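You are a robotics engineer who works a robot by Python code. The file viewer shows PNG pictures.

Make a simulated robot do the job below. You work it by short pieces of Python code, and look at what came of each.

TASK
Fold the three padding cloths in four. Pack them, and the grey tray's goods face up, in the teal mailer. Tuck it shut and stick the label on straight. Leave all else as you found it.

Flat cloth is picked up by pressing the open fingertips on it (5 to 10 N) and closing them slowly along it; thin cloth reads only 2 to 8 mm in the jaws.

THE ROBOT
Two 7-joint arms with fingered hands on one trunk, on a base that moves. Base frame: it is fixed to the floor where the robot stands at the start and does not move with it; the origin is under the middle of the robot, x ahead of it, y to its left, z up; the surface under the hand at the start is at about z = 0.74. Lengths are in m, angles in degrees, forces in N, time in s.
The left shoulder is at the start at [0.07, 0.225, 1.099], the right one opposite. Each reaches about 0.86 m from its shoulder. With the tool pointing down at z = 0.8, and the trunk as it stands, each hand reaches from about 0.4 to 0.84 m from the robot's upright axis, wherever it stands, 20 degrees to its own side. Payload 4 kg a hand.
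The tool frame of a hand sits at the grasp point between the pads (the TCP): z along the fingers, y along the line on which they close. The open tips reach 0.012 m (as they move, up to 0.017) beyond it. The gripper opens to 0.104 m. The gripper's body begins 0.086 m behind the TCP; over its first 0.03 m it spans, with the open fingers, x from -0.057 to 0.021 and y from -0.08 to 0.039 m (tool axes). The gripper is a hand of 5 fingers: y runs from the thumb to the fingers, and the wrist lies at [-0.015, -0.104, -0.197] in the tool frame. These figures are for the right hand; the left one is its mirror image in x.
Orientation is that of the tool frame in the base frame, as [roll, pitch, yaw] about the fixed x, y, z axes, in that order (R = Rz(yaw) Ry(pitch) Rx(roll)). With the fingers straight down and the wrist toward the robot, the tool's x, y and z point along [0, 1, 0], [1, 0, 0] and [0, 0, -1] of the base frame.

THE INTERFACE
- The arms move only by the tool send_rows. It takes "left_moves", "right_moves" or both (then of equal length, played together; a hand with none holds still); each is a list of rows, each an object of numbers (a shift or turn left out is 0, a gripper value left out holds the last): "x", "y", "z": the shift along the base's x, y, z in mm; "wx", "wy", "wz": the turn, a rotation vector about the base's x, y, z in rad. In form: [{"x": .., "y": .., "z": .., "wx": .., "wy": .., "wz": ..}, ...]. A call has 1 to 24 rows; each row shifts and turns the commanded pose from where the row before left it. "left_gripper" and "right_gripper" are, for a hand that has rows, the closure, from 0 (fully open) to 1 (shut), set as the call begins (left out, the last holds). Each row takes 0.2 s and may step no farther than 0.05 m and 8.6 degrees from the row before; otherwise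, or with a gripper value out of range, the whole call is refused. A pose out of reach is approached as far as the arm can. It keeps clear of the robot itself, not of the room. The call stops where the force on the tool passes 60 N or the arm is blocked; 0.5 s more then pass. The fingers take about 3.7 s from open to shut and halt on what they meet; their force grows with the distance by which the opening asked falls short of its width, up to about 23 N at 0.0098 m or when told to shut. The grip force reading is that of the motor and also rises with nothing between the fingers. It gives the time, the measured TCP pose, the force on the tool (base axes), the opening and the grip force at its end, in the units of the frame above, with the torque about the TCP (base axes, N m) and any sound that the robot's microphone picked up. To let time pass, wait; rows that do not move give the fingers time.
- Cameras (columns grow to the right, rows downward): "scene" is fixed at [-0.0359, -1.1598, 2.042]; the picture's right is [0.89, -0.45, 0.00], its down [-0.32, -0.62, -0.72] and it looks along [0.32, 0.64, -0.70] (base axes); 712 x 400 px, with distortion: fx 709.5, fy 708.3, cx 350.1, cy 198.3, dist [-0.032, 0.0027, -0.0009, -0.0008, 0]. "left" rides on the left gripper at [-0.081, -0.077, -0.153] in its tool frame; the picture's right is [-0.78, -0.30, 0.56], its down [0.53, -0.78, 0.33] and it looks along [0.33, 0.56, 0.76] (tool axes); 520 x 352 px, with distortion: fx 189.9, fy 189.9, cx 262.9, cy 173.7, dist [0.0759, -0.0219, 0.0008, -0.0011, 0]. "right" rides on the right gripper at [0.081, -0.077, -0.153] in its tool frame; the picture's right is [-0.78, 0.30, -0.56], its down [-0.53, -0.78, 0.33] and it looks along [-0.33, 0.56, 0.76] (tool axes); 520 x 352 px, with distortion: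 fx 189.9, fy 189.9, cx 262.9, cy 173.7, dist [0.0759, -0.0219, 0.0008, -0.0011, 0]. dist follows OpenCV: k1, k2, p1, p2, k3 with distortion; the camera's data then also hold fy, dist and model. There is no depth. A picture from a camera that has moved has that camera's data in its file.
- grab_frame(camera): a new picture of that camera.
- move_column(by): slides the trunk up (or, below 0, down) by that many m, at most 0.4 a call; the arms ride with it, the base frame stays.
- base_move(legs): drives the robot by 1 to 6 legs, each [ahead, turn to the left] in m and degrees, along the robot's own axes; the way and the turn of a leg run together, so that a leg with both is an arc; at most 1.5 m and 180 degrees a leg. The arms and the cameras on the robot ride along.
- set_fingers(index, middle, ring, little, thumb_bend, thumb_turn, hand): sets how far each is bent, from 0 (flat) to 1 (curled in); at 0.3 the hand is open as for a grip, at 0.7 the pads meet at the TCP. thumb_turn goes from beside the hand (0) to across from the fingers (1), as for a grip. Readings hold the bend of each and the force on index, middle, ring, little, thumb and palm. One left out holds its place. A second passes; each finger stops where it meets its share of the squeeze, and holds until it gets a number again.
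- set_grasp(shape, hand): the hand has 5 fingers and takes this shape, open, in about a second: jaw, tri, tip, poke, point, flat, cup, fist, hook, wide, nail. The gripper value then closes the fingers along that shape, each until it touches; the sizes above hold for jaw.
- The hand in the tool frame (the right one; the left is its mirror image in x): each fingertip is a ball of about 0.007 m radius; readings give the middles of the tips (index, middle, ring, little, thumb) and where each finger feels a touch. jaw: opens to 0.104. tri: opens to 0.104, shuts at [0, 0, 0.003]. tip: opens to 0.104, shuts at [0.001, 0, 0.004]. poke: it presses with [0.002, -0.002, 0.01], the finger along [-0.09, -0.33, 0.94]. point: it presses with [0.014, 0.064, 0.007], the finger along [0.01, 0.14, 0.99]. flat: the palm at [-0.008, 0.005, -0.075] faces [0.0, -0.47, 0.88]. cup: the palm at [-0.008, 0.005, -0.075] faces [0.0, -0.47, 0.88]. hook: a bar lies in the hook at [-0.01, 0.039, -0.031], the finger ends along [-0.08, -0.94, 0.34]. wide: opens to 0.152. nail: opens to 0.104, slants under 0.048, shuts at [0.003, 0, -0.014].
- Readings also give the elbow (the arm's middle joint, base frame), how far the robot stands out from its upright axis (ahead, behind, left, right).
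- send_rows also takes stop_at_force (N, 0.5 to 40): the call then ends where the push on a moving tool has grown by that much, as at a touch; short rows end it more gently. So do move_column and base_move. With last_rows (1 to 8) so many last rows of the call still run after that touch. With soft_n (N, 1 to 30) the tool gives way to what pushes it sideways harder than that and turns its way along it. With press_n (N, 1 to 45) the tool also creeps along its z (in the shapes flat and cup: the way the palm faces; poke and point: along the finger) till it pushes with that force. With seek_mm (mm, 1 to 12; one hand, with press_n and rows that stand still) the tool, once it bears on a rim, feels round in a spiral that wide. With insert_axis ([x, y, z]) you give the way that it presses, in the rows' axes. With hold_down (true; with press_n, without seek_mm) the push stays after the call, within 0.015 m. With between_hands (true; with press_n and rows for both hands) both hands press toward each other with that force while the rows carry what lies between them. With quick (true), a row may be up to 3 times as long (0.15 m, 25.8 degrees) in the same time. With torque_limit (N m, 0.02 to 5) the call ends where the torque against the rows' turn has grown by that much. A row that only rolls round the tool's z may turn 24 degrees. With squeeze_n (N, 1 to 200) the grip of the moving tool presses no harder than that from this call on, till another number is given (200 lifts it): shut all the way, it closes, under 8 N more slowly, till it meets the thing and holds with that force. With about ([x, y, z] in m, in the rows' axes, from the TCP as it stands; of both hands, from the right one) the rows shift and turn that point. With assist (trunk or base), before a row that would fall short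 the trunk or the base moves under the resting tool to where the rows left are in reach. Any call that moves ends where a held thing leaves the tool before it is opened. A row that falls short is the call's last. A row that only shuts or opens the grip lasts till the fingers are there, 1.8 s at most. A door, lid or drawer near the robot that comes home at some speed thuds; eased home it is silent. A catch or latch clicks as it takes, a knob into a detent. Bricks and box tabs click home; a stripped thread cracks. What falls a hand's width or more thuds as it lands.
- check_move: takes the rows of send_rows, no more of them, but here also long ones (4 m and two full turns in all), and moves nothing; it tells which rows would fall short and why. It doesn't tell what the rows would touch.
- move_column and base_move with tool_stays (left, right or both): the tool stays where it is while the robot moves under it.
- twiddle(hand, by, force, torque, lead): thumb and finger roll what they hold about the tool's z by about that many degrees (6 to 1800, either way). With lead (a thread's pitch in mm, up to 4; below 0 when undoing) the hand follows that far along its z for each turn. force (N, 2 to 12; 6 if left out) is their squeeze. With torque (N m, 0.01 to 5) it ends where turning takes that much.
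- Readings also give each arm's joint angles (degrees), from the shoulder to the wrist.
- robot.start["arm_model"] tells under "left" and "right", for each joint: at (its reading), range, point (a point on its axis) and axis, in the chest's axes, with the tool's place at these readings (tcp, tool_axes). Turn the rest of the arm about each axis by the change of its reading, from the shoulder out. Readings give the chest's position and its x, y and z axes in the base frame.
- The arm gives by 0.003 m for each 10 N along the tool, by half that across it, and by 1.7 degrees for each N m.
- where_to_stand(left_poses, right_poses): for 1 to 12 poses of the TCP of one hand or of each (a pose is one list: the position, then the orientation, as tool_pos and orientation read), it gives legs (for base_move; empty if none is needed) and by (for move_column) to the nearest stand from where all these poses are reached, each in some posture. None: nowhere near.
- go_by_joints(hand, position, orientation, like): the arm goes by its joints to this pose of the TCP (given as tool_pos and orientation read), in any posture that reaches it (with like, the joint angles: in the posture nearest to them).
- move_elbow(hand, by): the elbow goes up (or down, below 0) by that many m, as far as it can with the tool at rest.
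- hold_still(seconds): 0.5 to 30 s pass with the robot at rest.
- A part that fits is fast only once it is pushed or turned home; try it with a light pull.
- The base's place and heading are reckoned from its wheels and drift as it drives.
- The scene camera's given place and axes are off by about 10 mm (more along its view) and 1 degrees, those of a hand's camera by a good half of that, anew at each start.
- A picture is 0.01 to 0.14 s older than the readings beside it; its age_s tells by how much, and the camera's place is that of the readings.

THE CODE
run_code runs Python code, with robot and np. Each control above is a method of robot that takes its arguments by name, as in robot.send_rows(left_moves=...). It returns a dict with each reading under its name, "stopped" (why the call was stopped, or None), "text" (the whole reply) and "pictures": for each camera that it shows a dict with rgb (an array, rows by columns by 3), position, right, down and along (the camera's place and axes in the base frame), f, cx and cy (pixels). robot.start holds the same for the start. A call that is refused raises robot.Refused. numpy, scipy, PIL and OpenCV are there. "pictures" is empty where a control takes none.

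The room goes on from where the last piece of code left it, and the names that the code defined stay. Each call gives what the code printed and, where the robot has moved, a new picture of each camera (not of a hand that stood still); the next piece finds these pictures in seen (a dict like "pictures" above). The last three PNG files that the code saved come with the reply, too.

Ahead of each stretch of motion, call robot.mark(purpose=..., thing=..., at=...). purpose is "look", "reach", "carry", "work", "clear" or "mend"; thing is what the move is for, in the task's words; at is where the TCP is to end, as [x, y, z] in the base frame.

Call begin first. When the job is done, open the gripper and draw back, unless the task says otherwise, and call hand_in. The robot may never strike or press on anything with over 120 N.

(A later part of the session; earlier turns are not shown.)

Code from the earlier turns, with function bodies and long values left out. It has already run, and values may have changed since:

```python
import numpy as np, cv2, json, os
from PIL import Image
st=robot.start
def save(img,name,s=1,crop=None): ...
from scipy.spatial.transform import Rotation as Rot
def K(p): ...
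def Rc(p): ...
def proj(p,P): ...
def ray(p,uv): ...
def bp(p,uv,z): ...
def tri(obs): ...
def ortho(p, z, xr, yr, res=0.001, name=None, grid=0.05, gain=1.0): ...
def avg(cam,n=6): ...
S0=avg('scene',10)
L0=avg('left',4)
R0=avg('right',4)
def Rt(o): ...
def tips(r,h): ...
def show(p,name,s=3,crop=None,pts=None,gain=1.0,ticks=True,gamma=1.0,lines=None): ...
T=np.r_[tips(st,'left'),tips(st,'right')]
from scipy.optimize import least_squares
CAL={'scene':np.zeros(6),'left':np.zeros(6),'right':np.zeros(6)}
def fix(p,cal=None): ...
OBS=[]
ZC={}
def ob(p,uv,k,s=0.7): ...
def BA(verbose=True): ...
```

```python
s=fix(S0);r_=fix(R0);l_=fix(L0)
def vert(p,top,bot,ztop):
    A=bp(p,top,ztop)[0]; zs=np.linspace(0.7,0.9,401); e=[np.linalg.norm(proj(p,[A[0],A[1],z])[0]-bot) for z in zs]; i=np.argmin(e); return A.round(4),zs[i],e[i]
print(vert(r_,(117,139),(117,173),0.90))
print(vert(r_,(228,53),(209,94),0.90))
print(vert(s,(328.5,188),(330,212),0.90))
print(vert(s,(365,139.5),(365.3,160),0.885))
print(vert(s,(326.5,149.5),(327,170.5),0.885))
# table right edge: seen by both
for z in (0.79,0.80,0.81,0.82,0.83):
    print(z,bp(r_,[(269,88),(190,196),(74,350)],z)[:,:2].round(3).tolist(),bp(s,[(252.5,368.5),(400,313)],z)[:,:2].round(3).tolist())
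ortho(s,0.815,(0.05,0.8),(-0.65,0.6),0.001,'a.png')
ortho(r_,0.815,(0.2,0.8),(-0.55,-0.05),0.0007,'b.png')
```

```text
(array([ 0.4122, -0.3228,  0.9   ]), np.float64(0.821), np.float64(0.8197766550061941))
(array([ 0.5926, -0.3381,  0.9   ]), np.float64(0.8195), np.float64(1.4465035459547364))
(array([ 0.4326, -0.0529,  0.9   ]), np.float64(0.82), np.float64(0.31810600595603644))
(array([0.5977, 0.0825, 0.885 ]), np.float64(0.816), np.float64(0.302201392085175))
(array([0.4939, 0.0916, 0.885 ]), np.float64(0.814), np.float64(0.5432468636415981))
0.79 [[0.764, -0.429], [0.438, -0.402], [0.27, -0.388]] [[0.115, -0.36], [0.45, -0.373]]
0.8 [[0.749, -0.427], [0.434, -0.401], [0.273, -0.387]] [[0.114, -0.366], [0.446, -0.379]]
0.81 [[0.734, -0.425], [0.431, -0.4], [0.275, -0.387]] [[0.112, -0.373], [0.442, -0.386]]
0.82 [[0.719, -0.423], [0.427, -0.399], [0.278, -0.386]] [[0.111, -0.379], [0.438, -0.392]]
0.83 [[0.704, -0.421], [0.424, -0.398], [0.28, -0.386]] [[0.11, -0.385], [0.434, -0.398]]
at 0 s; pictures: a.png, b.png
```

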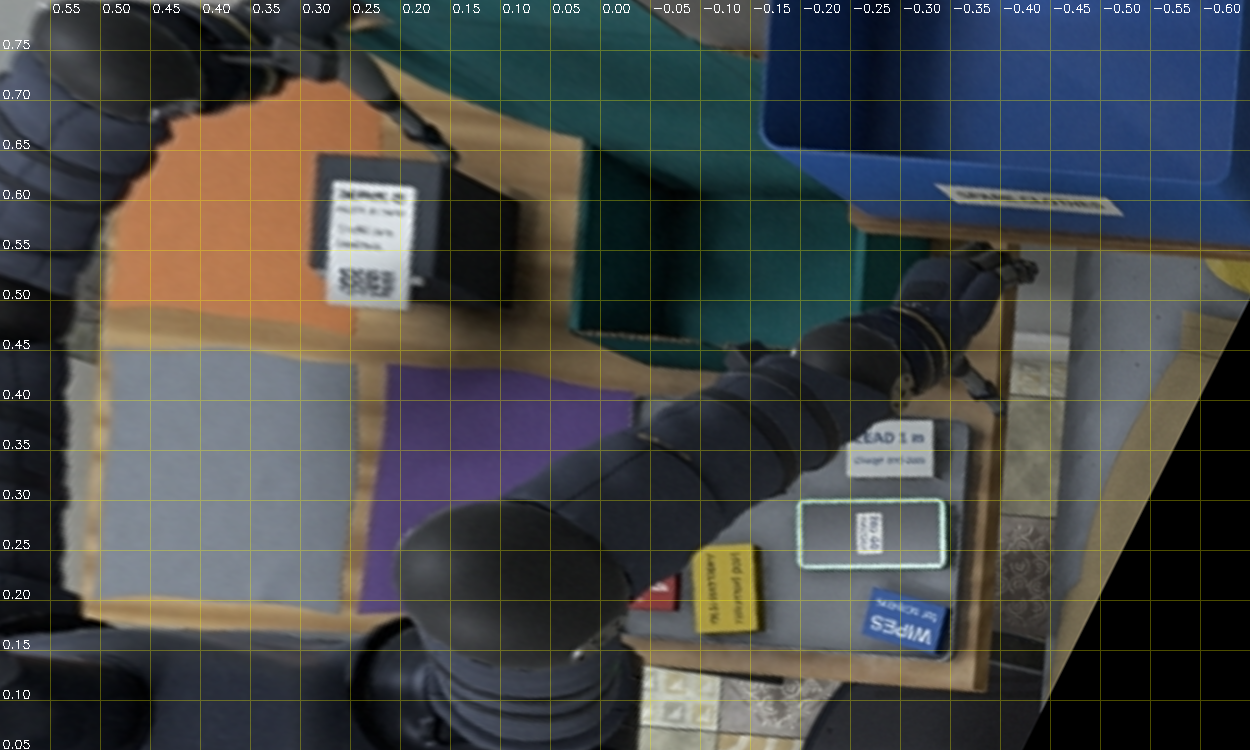

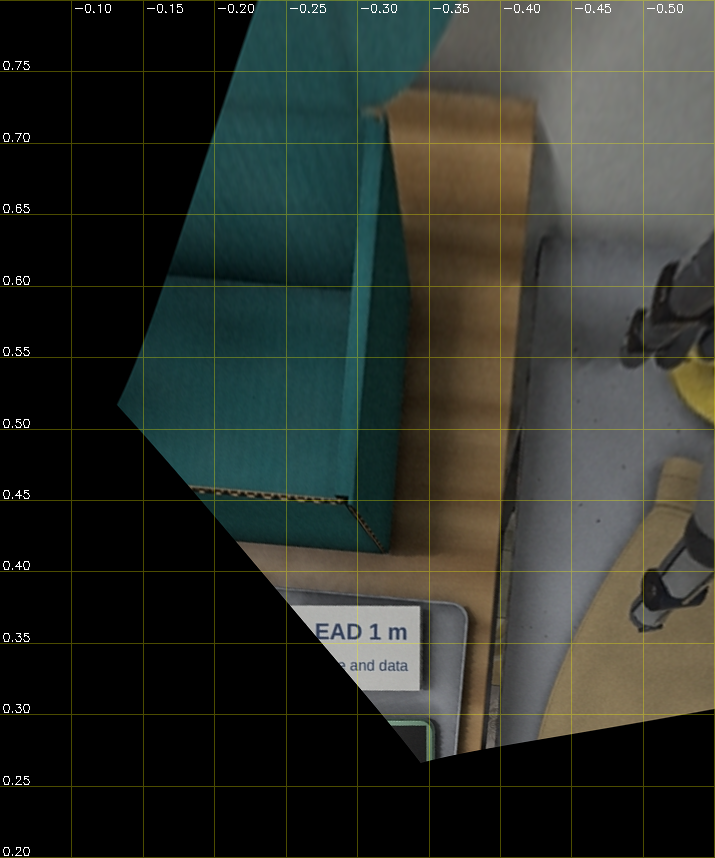

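```python
ZT=0.82
ortho(s,0.0,(-0.9,0.7),(-0.8,1.6),0.002,'a.png',grid=0.2)
AM=st['arm_model']
def fk(h,q,full=False):
    m=AM[h]; R=np.eye(3); t=np.zeros(3); pts=[];axs=[]
    for p,a,q0,qq in zip(m['point'],m['axis'],m['at'],q):
        p=np.array(p);a=np.array(a);a=a/np.linalg.norm(a)
        pts.append(R@p+t);axs.append(R@a)
        Rj=Rot.from_rotvec(a*np.radians(qq-q0)).as_matrix()
        t=R@(p-Rj@p)+t; R=R@Rj
    P=R@np.array(m['tcp'])+t; O=R@np.array(m['tool_axes']).T
    return (P,O,np.array(pts),np.array(axs)) if full else (P,O)
def ik(h,P,O,q0,it=80,center=0.0):
    rg=np.array(AM[h]['range']); q=np.array(q0,float); mid=rg.mean(1); half=(rg[:,1]-rg[:,0])/2
    for i in range(it):
        p,o,pts,axs=fk(h,q,True)
        e=np.r_[P-p,0.3*Rot.from_matrix(O@o.T).as_rotvec()]
        J=np.r_[np.cross(axs,p-pts).T,0.3*axs.T]
        Jp=J.T@np.linalg.inv(J@J.T+1e-4*np.eye(6))
        dq=Jp@e
        if center and i<it-15: dq+=(np.eye(7)-Jp@J)@(-center*((q-mid)/half)**3)
        dq*=min(1,0.3/max(1e-9,np.abs(dq).max()))
        q=np.clip(q+np.degrees(dq),rg[:,0]+2,rg[:,1]-2)
        if not center and np.linalg.norm(e)<1e-4: break
    return q,np.linalg.norm(e),pts[3]
def RD(yaw=0,lean=0,roll=0):
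    # fingers down; yaw: heading of the thumb->fingers line; lean>0: wrist leans toward the fingers' side; roll about that line
    return Rot.from_euler('z',yaw,degrees=True).as_matrix()@Rot.from_euler('y',lean,degrees=True).as_matrix()@Rot.from_euler('x',roll,degrees=True).as_matrix()@np.array([[0,1,0],[1,0,0],[0,0,-1.]])
def eul(R): return Rot.from_matrix(R).as_euler('xyz',degrees=True)
def toChest(P,O,base,cz):
    Rb=Rot.from_euler('z',base[2],degrees=True).as_matrix()
    return Rb.T@(np.array(P)-[base[0],base[1],cz]),Rb.T@O
QN={'left':[10,40,-20,90,0,0,0],'right':[10,40,-20,90,0,0,0]}
def test(h,P,O,base,cz,q0=None):
    p,o=toChest(P,O,base,cz); best=None
    for qq in ([q0] if q0 is not None else [[20,40,-40,90,x,y,z] for x,y,z in((0,0,0),(60,-40,60),(-60,40,120),(90,-60,0),(-90,60,-100),(0,0,150))]):
        q,e,el=ik(h,p,o,qq,60,0.3)
        rg=np.array(AM[h]['range']); mg=np.min(np.minimum(q-rg[:,0],rg[:,1]-q))
        sc=e*1000-min(mg,30)*0.01
        if best is None or sc<best[0]: best=(sc,q,e,el,mg)
    return best[1].round(0),round(best[2],4),best[3].round(2),round(best[4])
for h,Pp,O in [('left',(0.22,0.47,0.825),RD(-20)),('right',(0.21,0.28,0.825),RD(15)),('left',(0.44,0.47,0.84),RD(-20,35)),('right',(0.43,0.27,0.84),RD(15,35)),('left',(0.21,0.21,0.825),RD(-20)),('right',(0.19,0.0,0.825),RD(15)),('left',(0.43,0.19,0.84),RD(-20,35)),('right',(0.41,-0.01,0.84),RD(15,35))]:
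    print(h,Pp,test(h,Pp,O,(-0.15,0.24,0),1.25))
r=robot.where_to_stand(left_poses=[[0.22,0.47,0.825,*eul(RD(-20))],[0.44,0.47,0.84,*eul(RD(-20,35))],[0.21,0.21,0.825,*eul(RD(-20))],[0.43,0.19,0.84,*eul(RD(-20,35))]],right_poses=[[0.21,0.28,0.825,*eul(RD(15))],[0.43,0.27,0.84,*eul(RD(15,35))],[0.19,0.0,0.825,*eul(RD(15))],[0.41,-0.01,0.84,*eul(RD(15,35))]])
print(r['text'])
```

```text
left (0.22, 0.47, 0.825) (array([  2.,  64., -44., 129.,  17., -50.,  46.]), np.float64(0.0), array([ 0.09,  0.52, -0.15]), 15)
right (0.21, 0.28, 0.825) (array([ 14.,  13., -64., 116., -11., -87.,  51.]), np.float64(0.0), array([ 0.15, -0.28, -0.31]), 28)
left (0.44, 0.47, 0.84) (array([ 61.,  27., -68.,  57.,  64., -80.,   7.]), np.float64(0.0), array([ 0.34,  0.36, -0.14]), 35)
right (0.43, 0.27, 0.84) (array([  73.,   -7.,  -97.,   34.,  -96.,   71., -152.]), np.float64(0.0), array([ 0.38, -0.16, -0.1 ]), 16)
left (0.21, 0.21, 0.825) (array([  8.,  13., -58., 118., -10., -83.,  40.]), np.float64(0.0), array([ 0.13,  0.28, -0.32]), 26)
right (0.19, 0.0, 0.825) (array([  8.,  72., -58., 133.,   6., -51.,  65.]), np.float64(0.0), array([ 0.1 , -0.53, -0.12]), 11)
left (0.43, 0.19, 0.84) (array([  72.,  -13.,  -96.,   25.,  -97.,   72., -160.]), np.float64(0.0), array([ 0.37,  0.13, -0.1 ]), 10)
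right (0.41, -0.01, 0.84) (array([ 59.,  34., -70.,  67.,  66., -80.,  15.]), np.float64(0.0), array([ 0.32, -0.4 , -0.14]), 35)
legs: [[0.0, 63.4], [0.1677, 0.0], [0.0, -63.4]]
by: 0.2
at 0 s; pictures: scene, a.png
```

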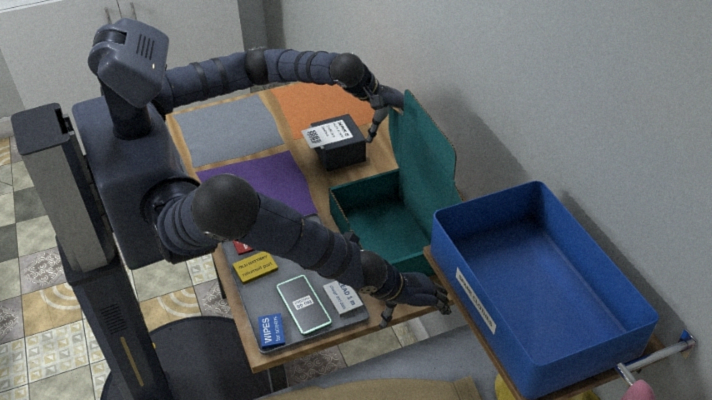

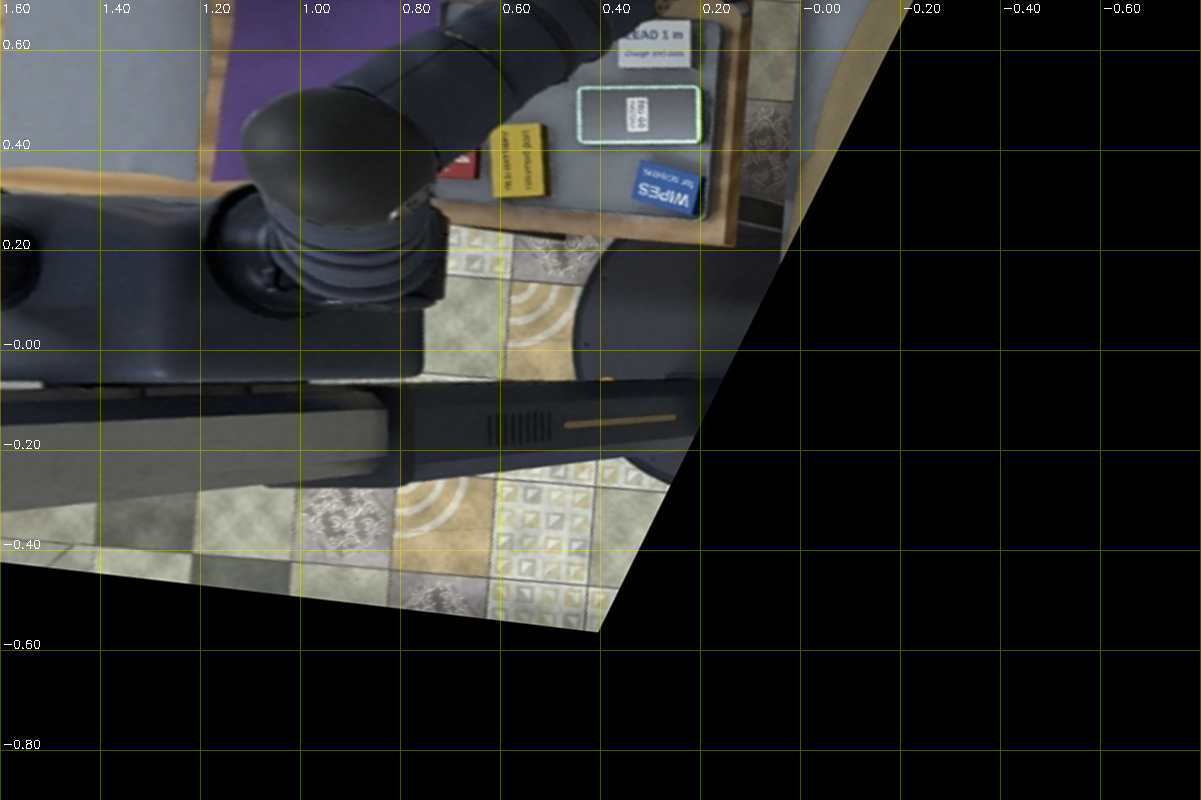

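```python
from scipy.interpolate import PchipInterpolator
from scipy.spatial.transform import Slerp
CUR=dict(st); PICS=[]
def pose(h,r=None):
    r=r or CUR; return np.array(r[h+'_tool_pos'],float),Rt(r[h+'_orientation'])
def upd(r,quiet=False,hands=('left','right')):
    global CUR
    CUR={**CUR,**{k:v for k,v in r.items() if k not in('pictures',)}}
    if not quiet: rep(hands)
    return r
def rep(hands=('left','right')):
    r=CUR; print('t',r['time'],'stopped',r.get('stopped'),'base',r['robot x, y, heading'],'cz',r['chest position'][2],{k:v for k,v in r.items() if 'sound' in k or 'heard' in k})
    for h in hands:
        print(' ',h,r[h+'_tool_pos'],r[h+'_orientation'],'F',r[h+'_ft_force'],'w',r[h+'_width'],'gf',r[h+'_finger_force'],'ff',r[h+'_finger forces'],'q',r[h+'_joint angles'],'el',r[h+'_elbow'])
def curve(keys,m=400):
    Ps=np.array([k[0] for k in keys],float); Rs=Rot.from_matrix([k[1] for k in keys])
    d=[0]
    for i in range(1,len(keys)):
        d.append(d[-1]+max(np.linalg.norm(Ps[i]-Ps[i-1]),(Rs[i]*Rs[i-1].inv()).magnitude()*0.3,1e-5))
    return Ps,Rs,np.array(d)
def plan(keysd,step=0.035,n=None,ease=True,lin=False):
    # keysd: hand -> list of (P,R); starts from the present pose. Equal key counts are passed together.
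    C={h:curve([pose(h)]+list(k)) for h,k in keysd.items()}
    if len({len(c[2]) for c in C.values()})==1:
        seg=np.max([np.diff(c[2]) for c in C.values()],0); d=np.r_[0,np.cumsum(seg)]
        C={h:(c[0],c[1],d) for h,c in C.items()}
    Lmax=max(c[2][-1] for c in C.values())
    N=n or max(1,int(np.ceil(Lmax/step))+(1 if ease and Lmax>step else 0))
    while True:
        w=np.ones(N)
        if ease and N>=4: w[0]=w[-1]=0.5
        if ease and N>=8: w[0]=w[-1]=0.35; w[1]=w[-2]=0.75
        u=np.r_[0,np.cumsum(w)/w.sum()]; out={}; ok=True
        for h,(Ps,Rs,d) in C.items():
            t=np.clip(u*d[-1],0,d[-1])
            P=np.c_[[np.interp(t,d,Ps[:,i]) for i in range(3)]].T if lin else PchipInterpolator(d,Ps)(t)
            R=Slerp(d,Rs)(t); rows=[]
            for i in range(N):
                dp=(P[i+1]-P[i])*1000; dw=(R[i+1]*R[i].inv()).as_rotvec()
                if np.linalg.norm(dp)>49 or np.linalg.norm(dw)>0.147: ok=False
                rows.append(dict(x=float(dp[0]),y=float(dp[1]),z=float(dp[2]),wx=float(dw[0]),wy=float(dw[1]),wz=float(dw[2])))
            out[h+'_moves']=rows
        if ok: return out
        N+=1
def chk(keysd,**kw):
    m=plan(keysd,**kw); N=len(next(iter(m.values())))
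    if N>24:
        m=plan(keysd,n=24,ease=False)
    try: r=robot.check_move(**m); print(N,'rows:',r['text'][:900])
    except robot.Refused as e: print('refused',e)
def go(keysd,step=0.035,n=None,ease=True,lin=False,quiet=False,**kw):
    m=plan(keysd,step,n,ease,lin); N=len(next(iter(m.values())))
    parts=int(np.ceil(N/24)); sz=int(np.ceil(N/parts))
    for i in range(0,N,sz):
        r=robot.send_rows(**{k:v[i:i+sz] for k,v in m.items()},**kw); upd(r,True)
        if r['stopped']: break
    if not quiet: rep(tuple(keysd)); note_(r)
    return r
def note_(r):
    known=tuple(str(k)+':' for k in st.keys())
    ex=[l for l in r['text'].split('\n') if l.strip() and not l.startswith(known)]
    if ex: print('  >>',' | '.join(ex)[:900])
def snap(cam,n=4):
    p=avg(cam,n); p['cam']=cam; p['id']=len(PICS); p['base']=CUR['robot x, y, heading']; PICS.append(p); return p
K1={'left':[((0.605,0.06,0.995),RD(0)),((0.52,0.17,1.0),RD(-8)),((0.40,0.21,0.98),RD(-15))],
    'right':[((0.385,-0.43,0.95),RD(0)),((0.35,-0.33,0.98),RD(8)),((0.36,-0.22,0.98),RD(15))]}
chk(K1)
```

```text
12 rows: right hand would fall short: row 6, 7, 8, 9, 10, 11 (row 6: joint 2, 7 at its end (1 is at the shoulder); short by 0.032 m and 2.0 degrees; the last pose is in reach with the trunk moved by -0.1 m; with assist the robot looks for a place from which the rows are in reach)
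left fingertips at the last pose, as now bent (base frame): [[0.454, 0.189, 0.977], [0.46, 0.206, 0.976], [0.465, 0.222, 0.98], [0.466, 0.237, 0.999], [0.343, 0.225, 0.978]]
right fingertips at the last pose, as now bent (base frame): [[0.414, -0.199, 0.977], [0.42, -0.215, 0.976], [0.424, -0.232, 0.98], [0.426, -0.247, 0.999], [0.303, -0.235, 0.978]]
at 0 s; pictures: scene
```

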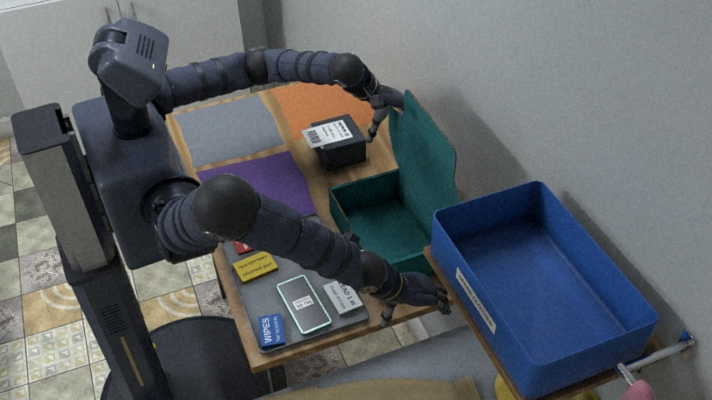

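```python
for Pp in [(0.40,-0.2,1.0),(0.40,-0.2,1.03)]:
    p,o=toChest(Pp,RD(15),(0,0,0),1.25)
    for q0 in ([10,50,-50,120,10,-60,50],[0,100,-40,120,-10,-30,110]):
        print(Pp,ik('right',p,o,q0,80,0.3))
qa=np.array(st['right_joint angles'])
p,o=toChest((0.37,-0.39,0.92),RD(0),(0,0,0),1.099); qa2,e,_=ik('right',p,o,qa); print(qa2,e)
p,o=toChest((0.40,-0.2,1.02),RD(15),(0,0,0),1.25); qb,e,_=ik('right',p,o,[10,50,-50,120,10,-60,50],80,0.3)
for t in np.linspace(0,1,7):
    P_,O_,pts,_=fk('right',qa2+(qb-qa2)*t,True); print((P_+[0,0,1.25]).round(3),eul(O_).round(),(pts[3]+[0,0,1.25]).round(2))
K1={'left':[((0.605,0.06,0.995),RD(0)),((0.52,0.17,0.98),RD(-8)),((0.42,0.21,0.93),RD(-15))],
    'right':[((0.37,-0.40,0.92),RD(0))]}
chk(K1)
```

```text
(0.4, -0.2, 1.0) (array([ 48.3694981 ,  68.31256167, -58.55668482, 142.        ,
        44.41686998, -75.52886324,  57.27849811]), np.float64(0.011994723306744308), array([ 0.179754  , -0.52517641, -0.08360024]))
(0.4, -0.2, 1.0) (array([-47.73643876, 125.35253266,  27.50220717, 142.        ,
        37.49812518, -47.78650359,  92.08669474]), np.float64(0.013991713280112707), array([ 0.22860312, -0.48865945,  0.120434  ]))
(0.4, -0.2, 1.03) (array([ 58.03342578,  69.39553214, -61.41700799, 142.        ,
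        51.29511931, -77.26228339,  58.09238066]), np.float64(0.01965050002943928), array([ 0.18735399, -0.52754933, -0.06191472]))
(0.4, -0.2, 1.03) (array([-40.56967797, 124.28419525,  27.85121732, 142.        ,
        47.01191895, -47.38783304,  86.28707765]), np.float64(0.02318432519338668), array([ 0.20915194, -0.4922493 ,  0.13564696]))
[ -0.63391484 145.         -35.99798934 138.15036138 -11.48463062
  -5.97124419 144.84586992] 0.021196853604951656
[ 0.37  -0.38   1.062] [180.  -3.  90.] [ 0.09 -0.42  1.51]
[ 0.404 -0.387  1.071] [167.  -7.  85.] [ 0.05 -0.48  1.46]
[ 0.426 -0.389  1.068] [161.  -9.  80.] [ 0.04 -0.52  1.4 ]
[ 0.438 -0.372  1.051] [161. -10.  77.] [ 0.04 -0.54  1.33]
[ 0.441 -0.33   1.031] [166.  -9.  79.] [ 0.07 -0.56  1.27]
[ 0.433 -0.271  1.018] [173.  -5.  88.] [ 0.12 -0.55  1.21]
[ 0.41  -0.209  1.017] [-180.    0.  103.] [ 0.18 -0.53  1.18]
11 rows: every row is in reach
left fingertips at the last pose, as now bent (base frame): [[0.474, 0.189, 0.927], [0.48, 0.206, 0.926], [0.485, 0.222, 0.93], [0.486, 0.237, 0.949], [0.363, 0.226, 0.928]]
right fingertips at the last pose, as now bent (base frame): [[0.428, -0.394, 0.917], [0.429, -0.411, 0.916], [0.429, -0.428, 0.92], [0.427, -0.443, 0.939], [0.311, -0.4, 0.918]]
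at 0 s; pictures: scene
```

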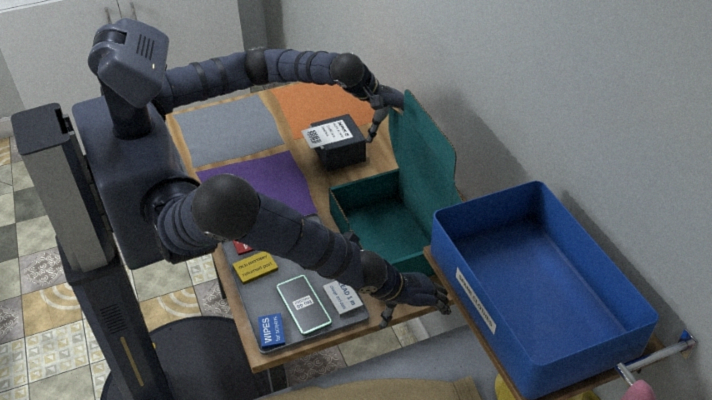

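```python
robot.mark(purpose='reach',thing='purple padding cloth',at=[0.21,0.21,0.86])
r=upd(robot.move_column(by=0.15,tool_stays='both')); note_(r)
K1={'left':[((0.605,0.06,0.99),RD(0)),((0.52,0.17,0.98),RD(-8)),((0.41,0.20,0.95),RD(-15))],
    'right':[((0.39,-0.42,0.93),RD(0)),((0.38,-0.32,0.955),RD(8)),((0.39,-0.2,0.95),RD(15))]}
chk(K1)
```

```text
t 2.8 stopped None base [-0.0023, -0.0, 0.1] cz 1.2475 {}
  left [0.6106, -0.026, 0.9839] [-180.0, -0.1, 90.1] F [1.3, -0.9, 0.1] w 0.1037 gf 0.1 ff [0.1, 0.0, 0.0, 0.0, 0.0, 0.0] q [70.1, 11.1, -74.7, 84.6, 34.8, -85.0, 68.2] el [0.38, 0.27, 1.141]
  right [0.4194, -0.4563, 0.9114] [180.0, -0.1, 90.1] F [1.0, -0.2, -1.3] w 0.1037 gf 0.1 ff [0.0, 0.0, 0.1, 0.0, 0.0, 0.0] q [-33.7, 125.4, -24.1, 115.9, -29.3, -16.7, 150.4] el [0.187, -0.499, 1.391]
11 rows: every row is in reach
left fingertips at the last pose, as now bent (base frame): [[0.464, 0.179, 0.949], [0.47, 0.196, 0.948], [0.475, 0.212, 0.952], [0.476, 0.227, 0.971], [0.353, 0.215, 0.95]]
right fingertips at the last pose, as now bent (base frame): [[0.444, -0.179, 0.948], [0.449, -0.195, 0.947], [0.454, -0.212, 0.951], [0.456, -0.227, 0.97], [0.332, -0.215, 0.949]]
at 3 s; pictures: scene
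```

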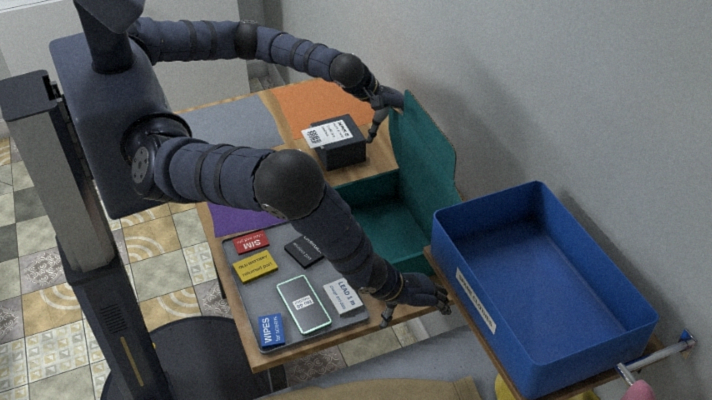

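```python
S1=snap('scene',10)
r=go(K1)
S2=snap('scene',10);L2=snap('left');R2=snap('right')
ortho(fix(S1),0.825,(0.08,0.48),(-0.42,0.05),0.0004,'a.png')
show(R2,'b.png',3,gamma=0.8);show(L2,'c.png',3,gamma=0.8)
```

```text
t 5.5 stopped None base [-0.0023, -0.0, 0.1] cz 1.248 {}
  left [0.4099, 0.2003, 0.9513] [179.9, -0.1, 75.0] F [1.1, -0.5, -0.7] w 0.1037 gf 0.1 ff [0.0, 0.1, 0.1, 0.1, 0.1, 0.1] q [50.9, 68.0, -71.5, 138.9, 35.5, -68.0, 60.5] el [0.184, 0.524, 1.164]
  right [0.3899, -0.1997, 0.951] [-179.9, 0.2, 104.9] F [0.3, 0.0, -1.2] w 0.1037 gf 0.1 ff [0.1, 0.0, 0.0, 0.1, 0.0, 0.1] q [-53.2, 136.2, 18.6, 142.5, 17.5, -47.1, 113.9] el [0.276, -0.449, 1.378]
  >> left joints allow a turn about the tool's z of: [230.0, -100.0] | right joints allow a turn about the tool's z of: [40.0, -140.0]
at 5 s; pictures: scene, right, left, a.png, b.png, c.png
```

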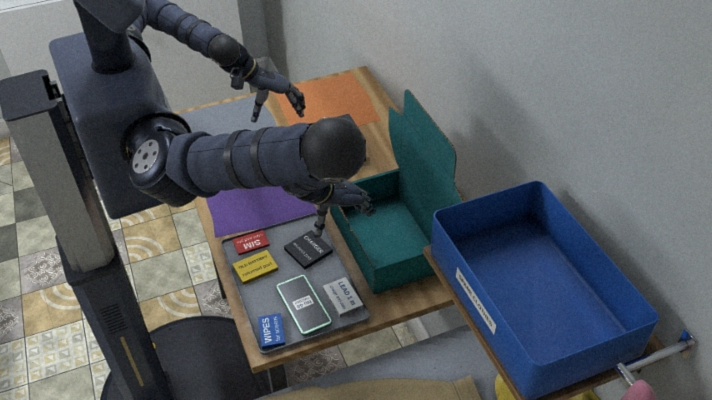

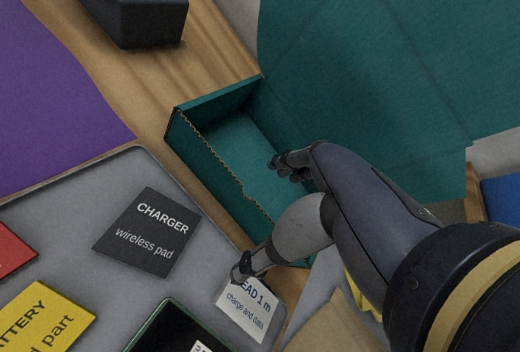

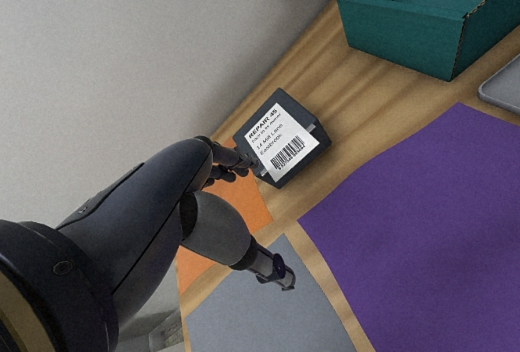

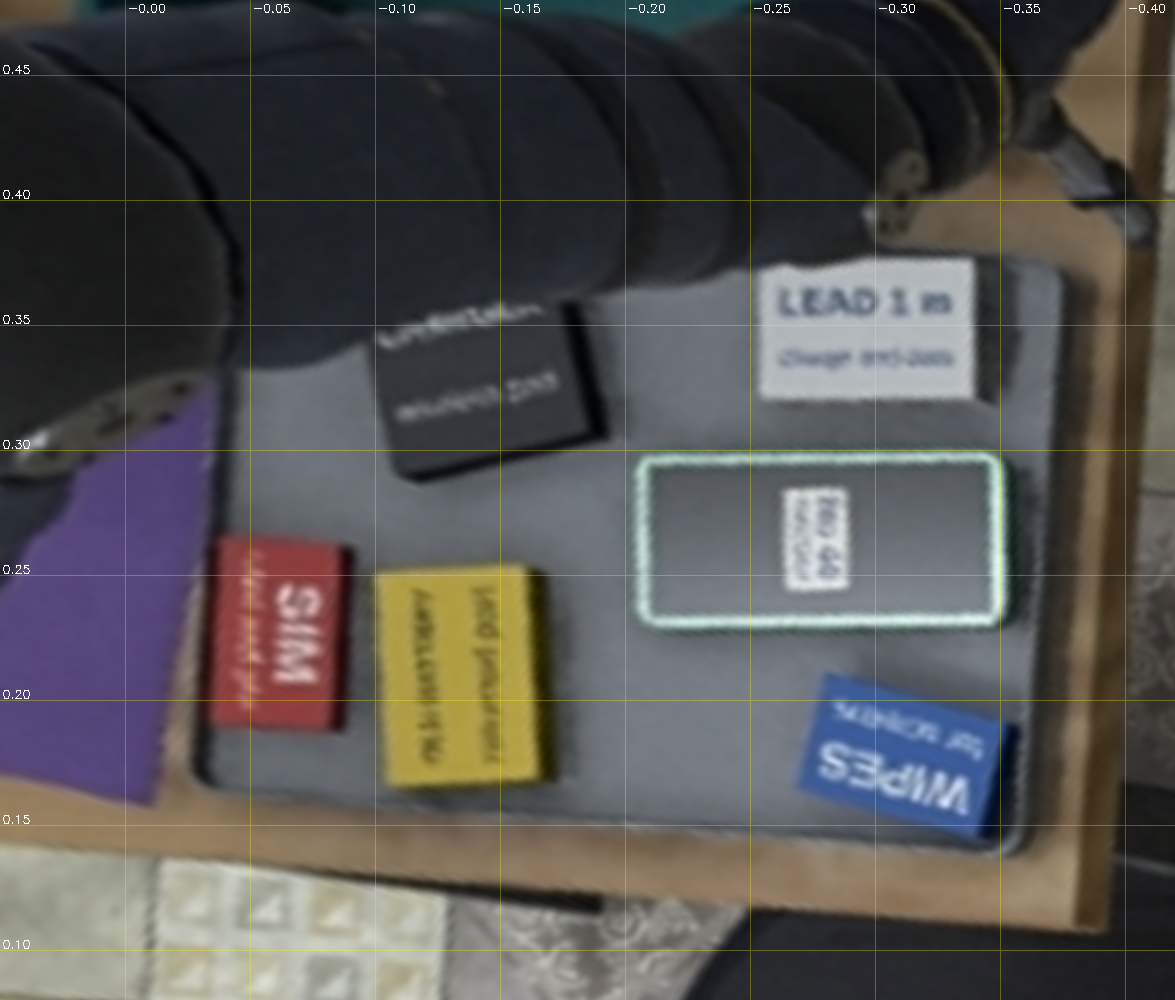

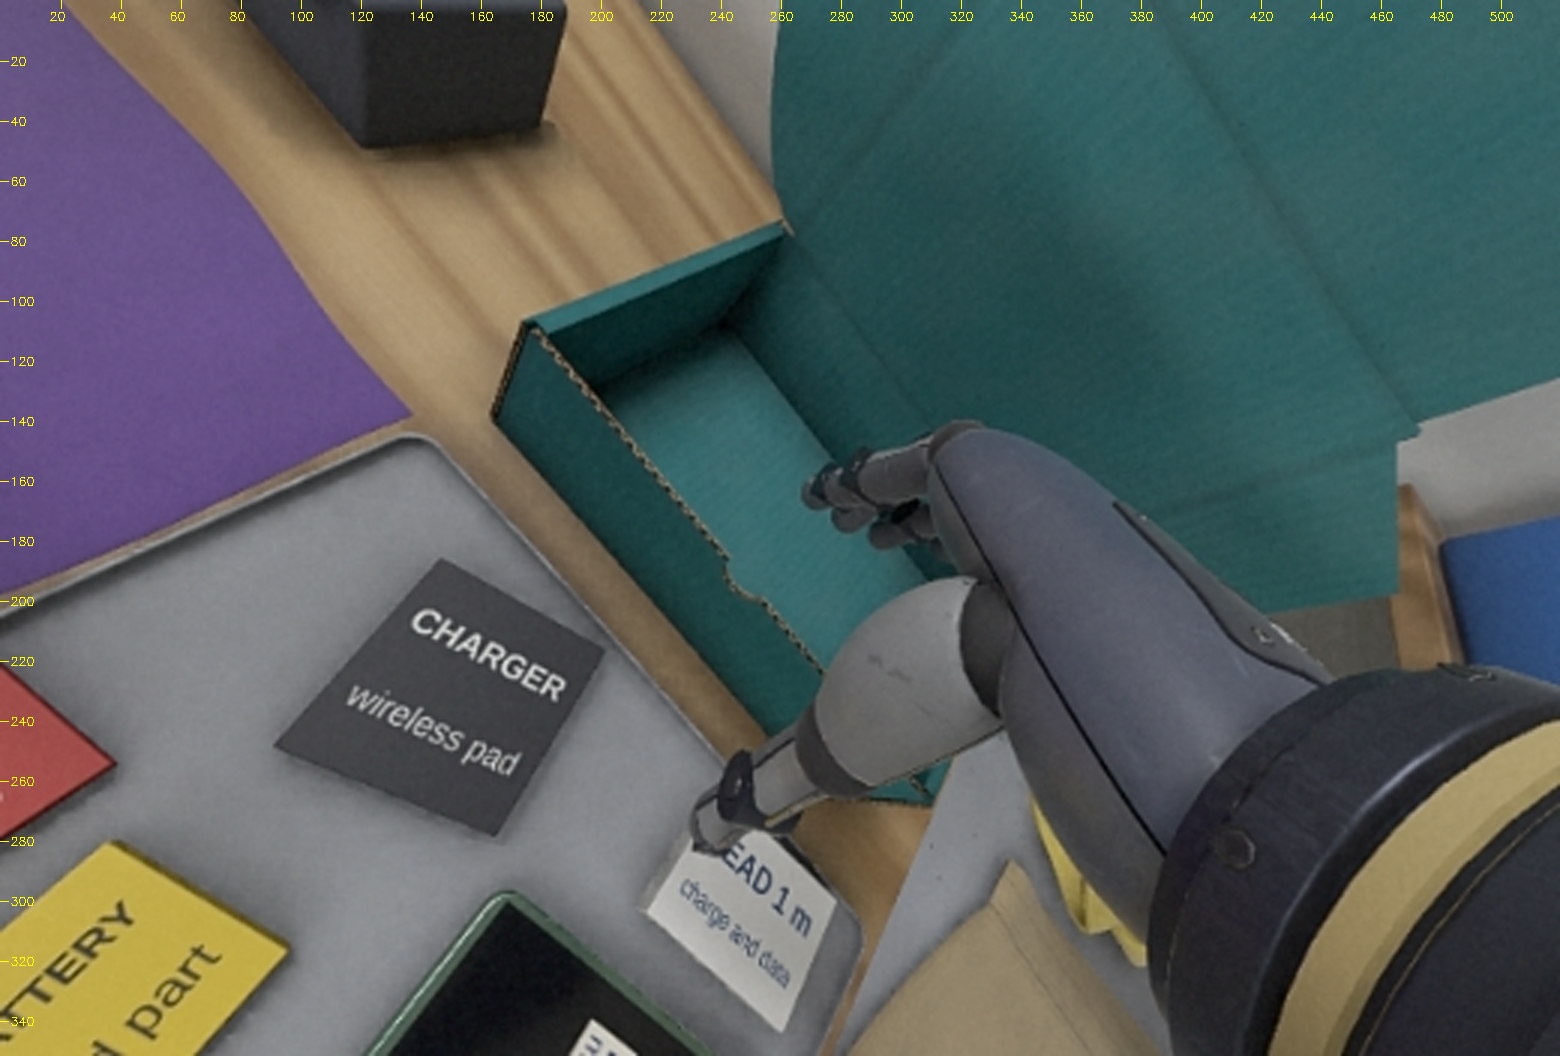

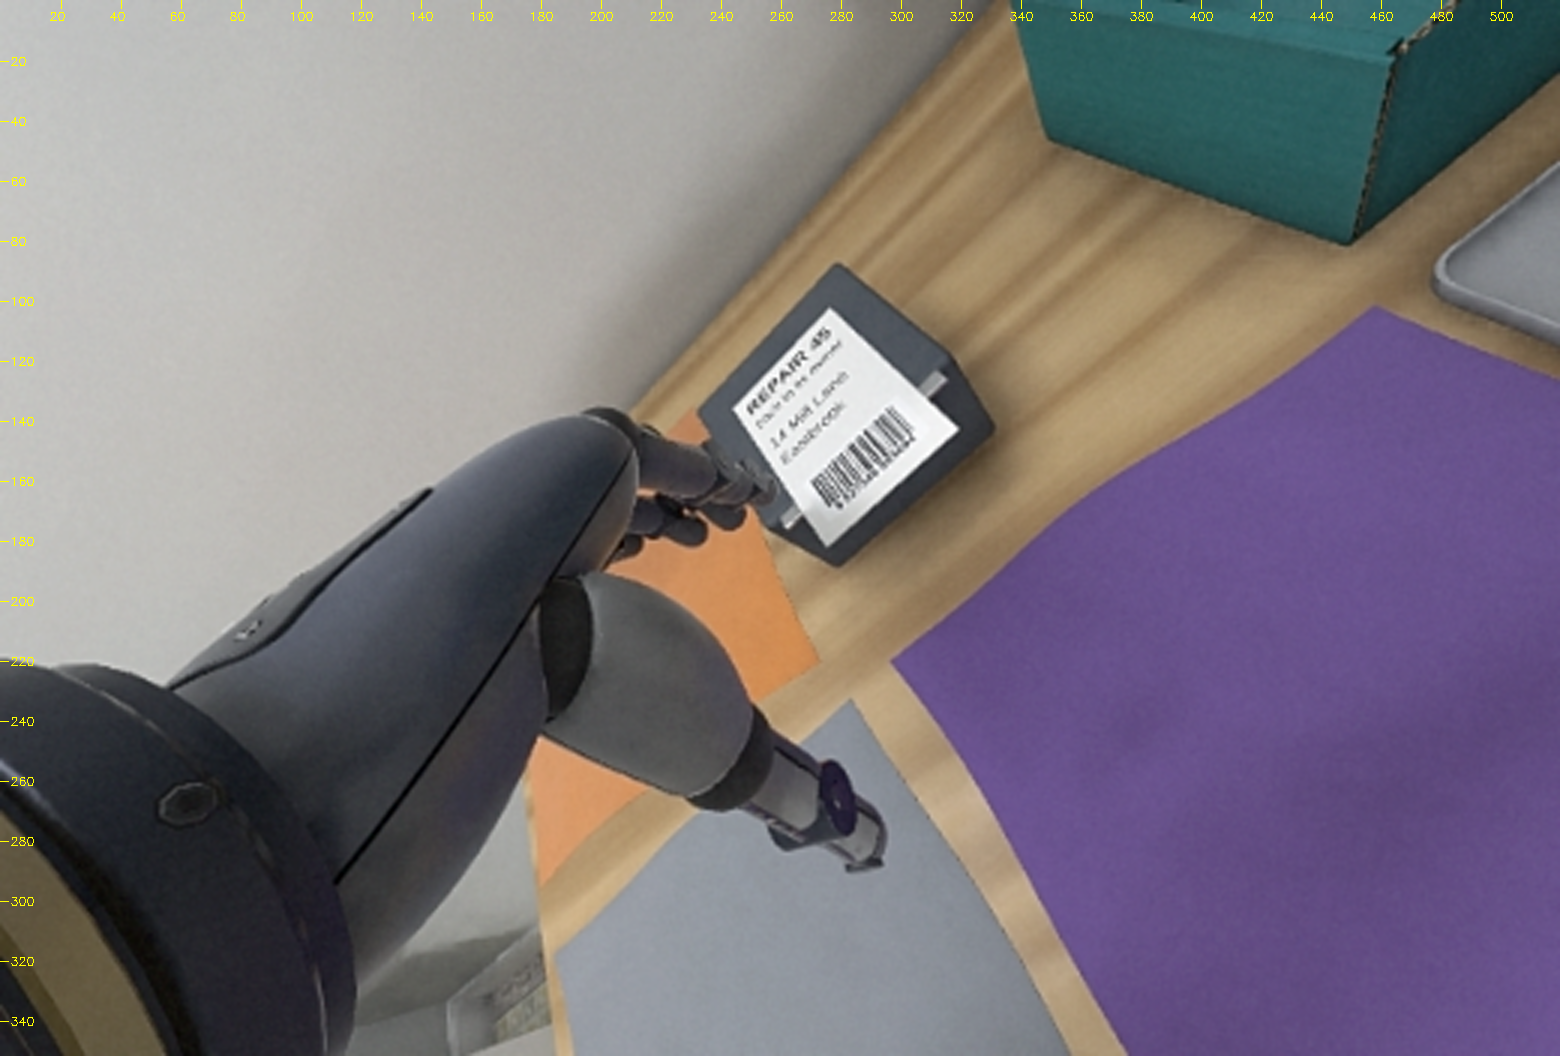

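```python
T2=np.r_[tips(CUR,'left'),tips(CUR,'right')]
show(fix(S2),'a.png',7,(200,170,400,370),T2,gamma=0.8)
show(fix(S2),'b.png',6,(170,55,420,200),T2,gamma=0.8)
show(fix(S0),'c.png',6,(160,70,400,230),None,gamma=0.8)
```

```text
at 5 s; pictures: a.png, b.png, c.png
```

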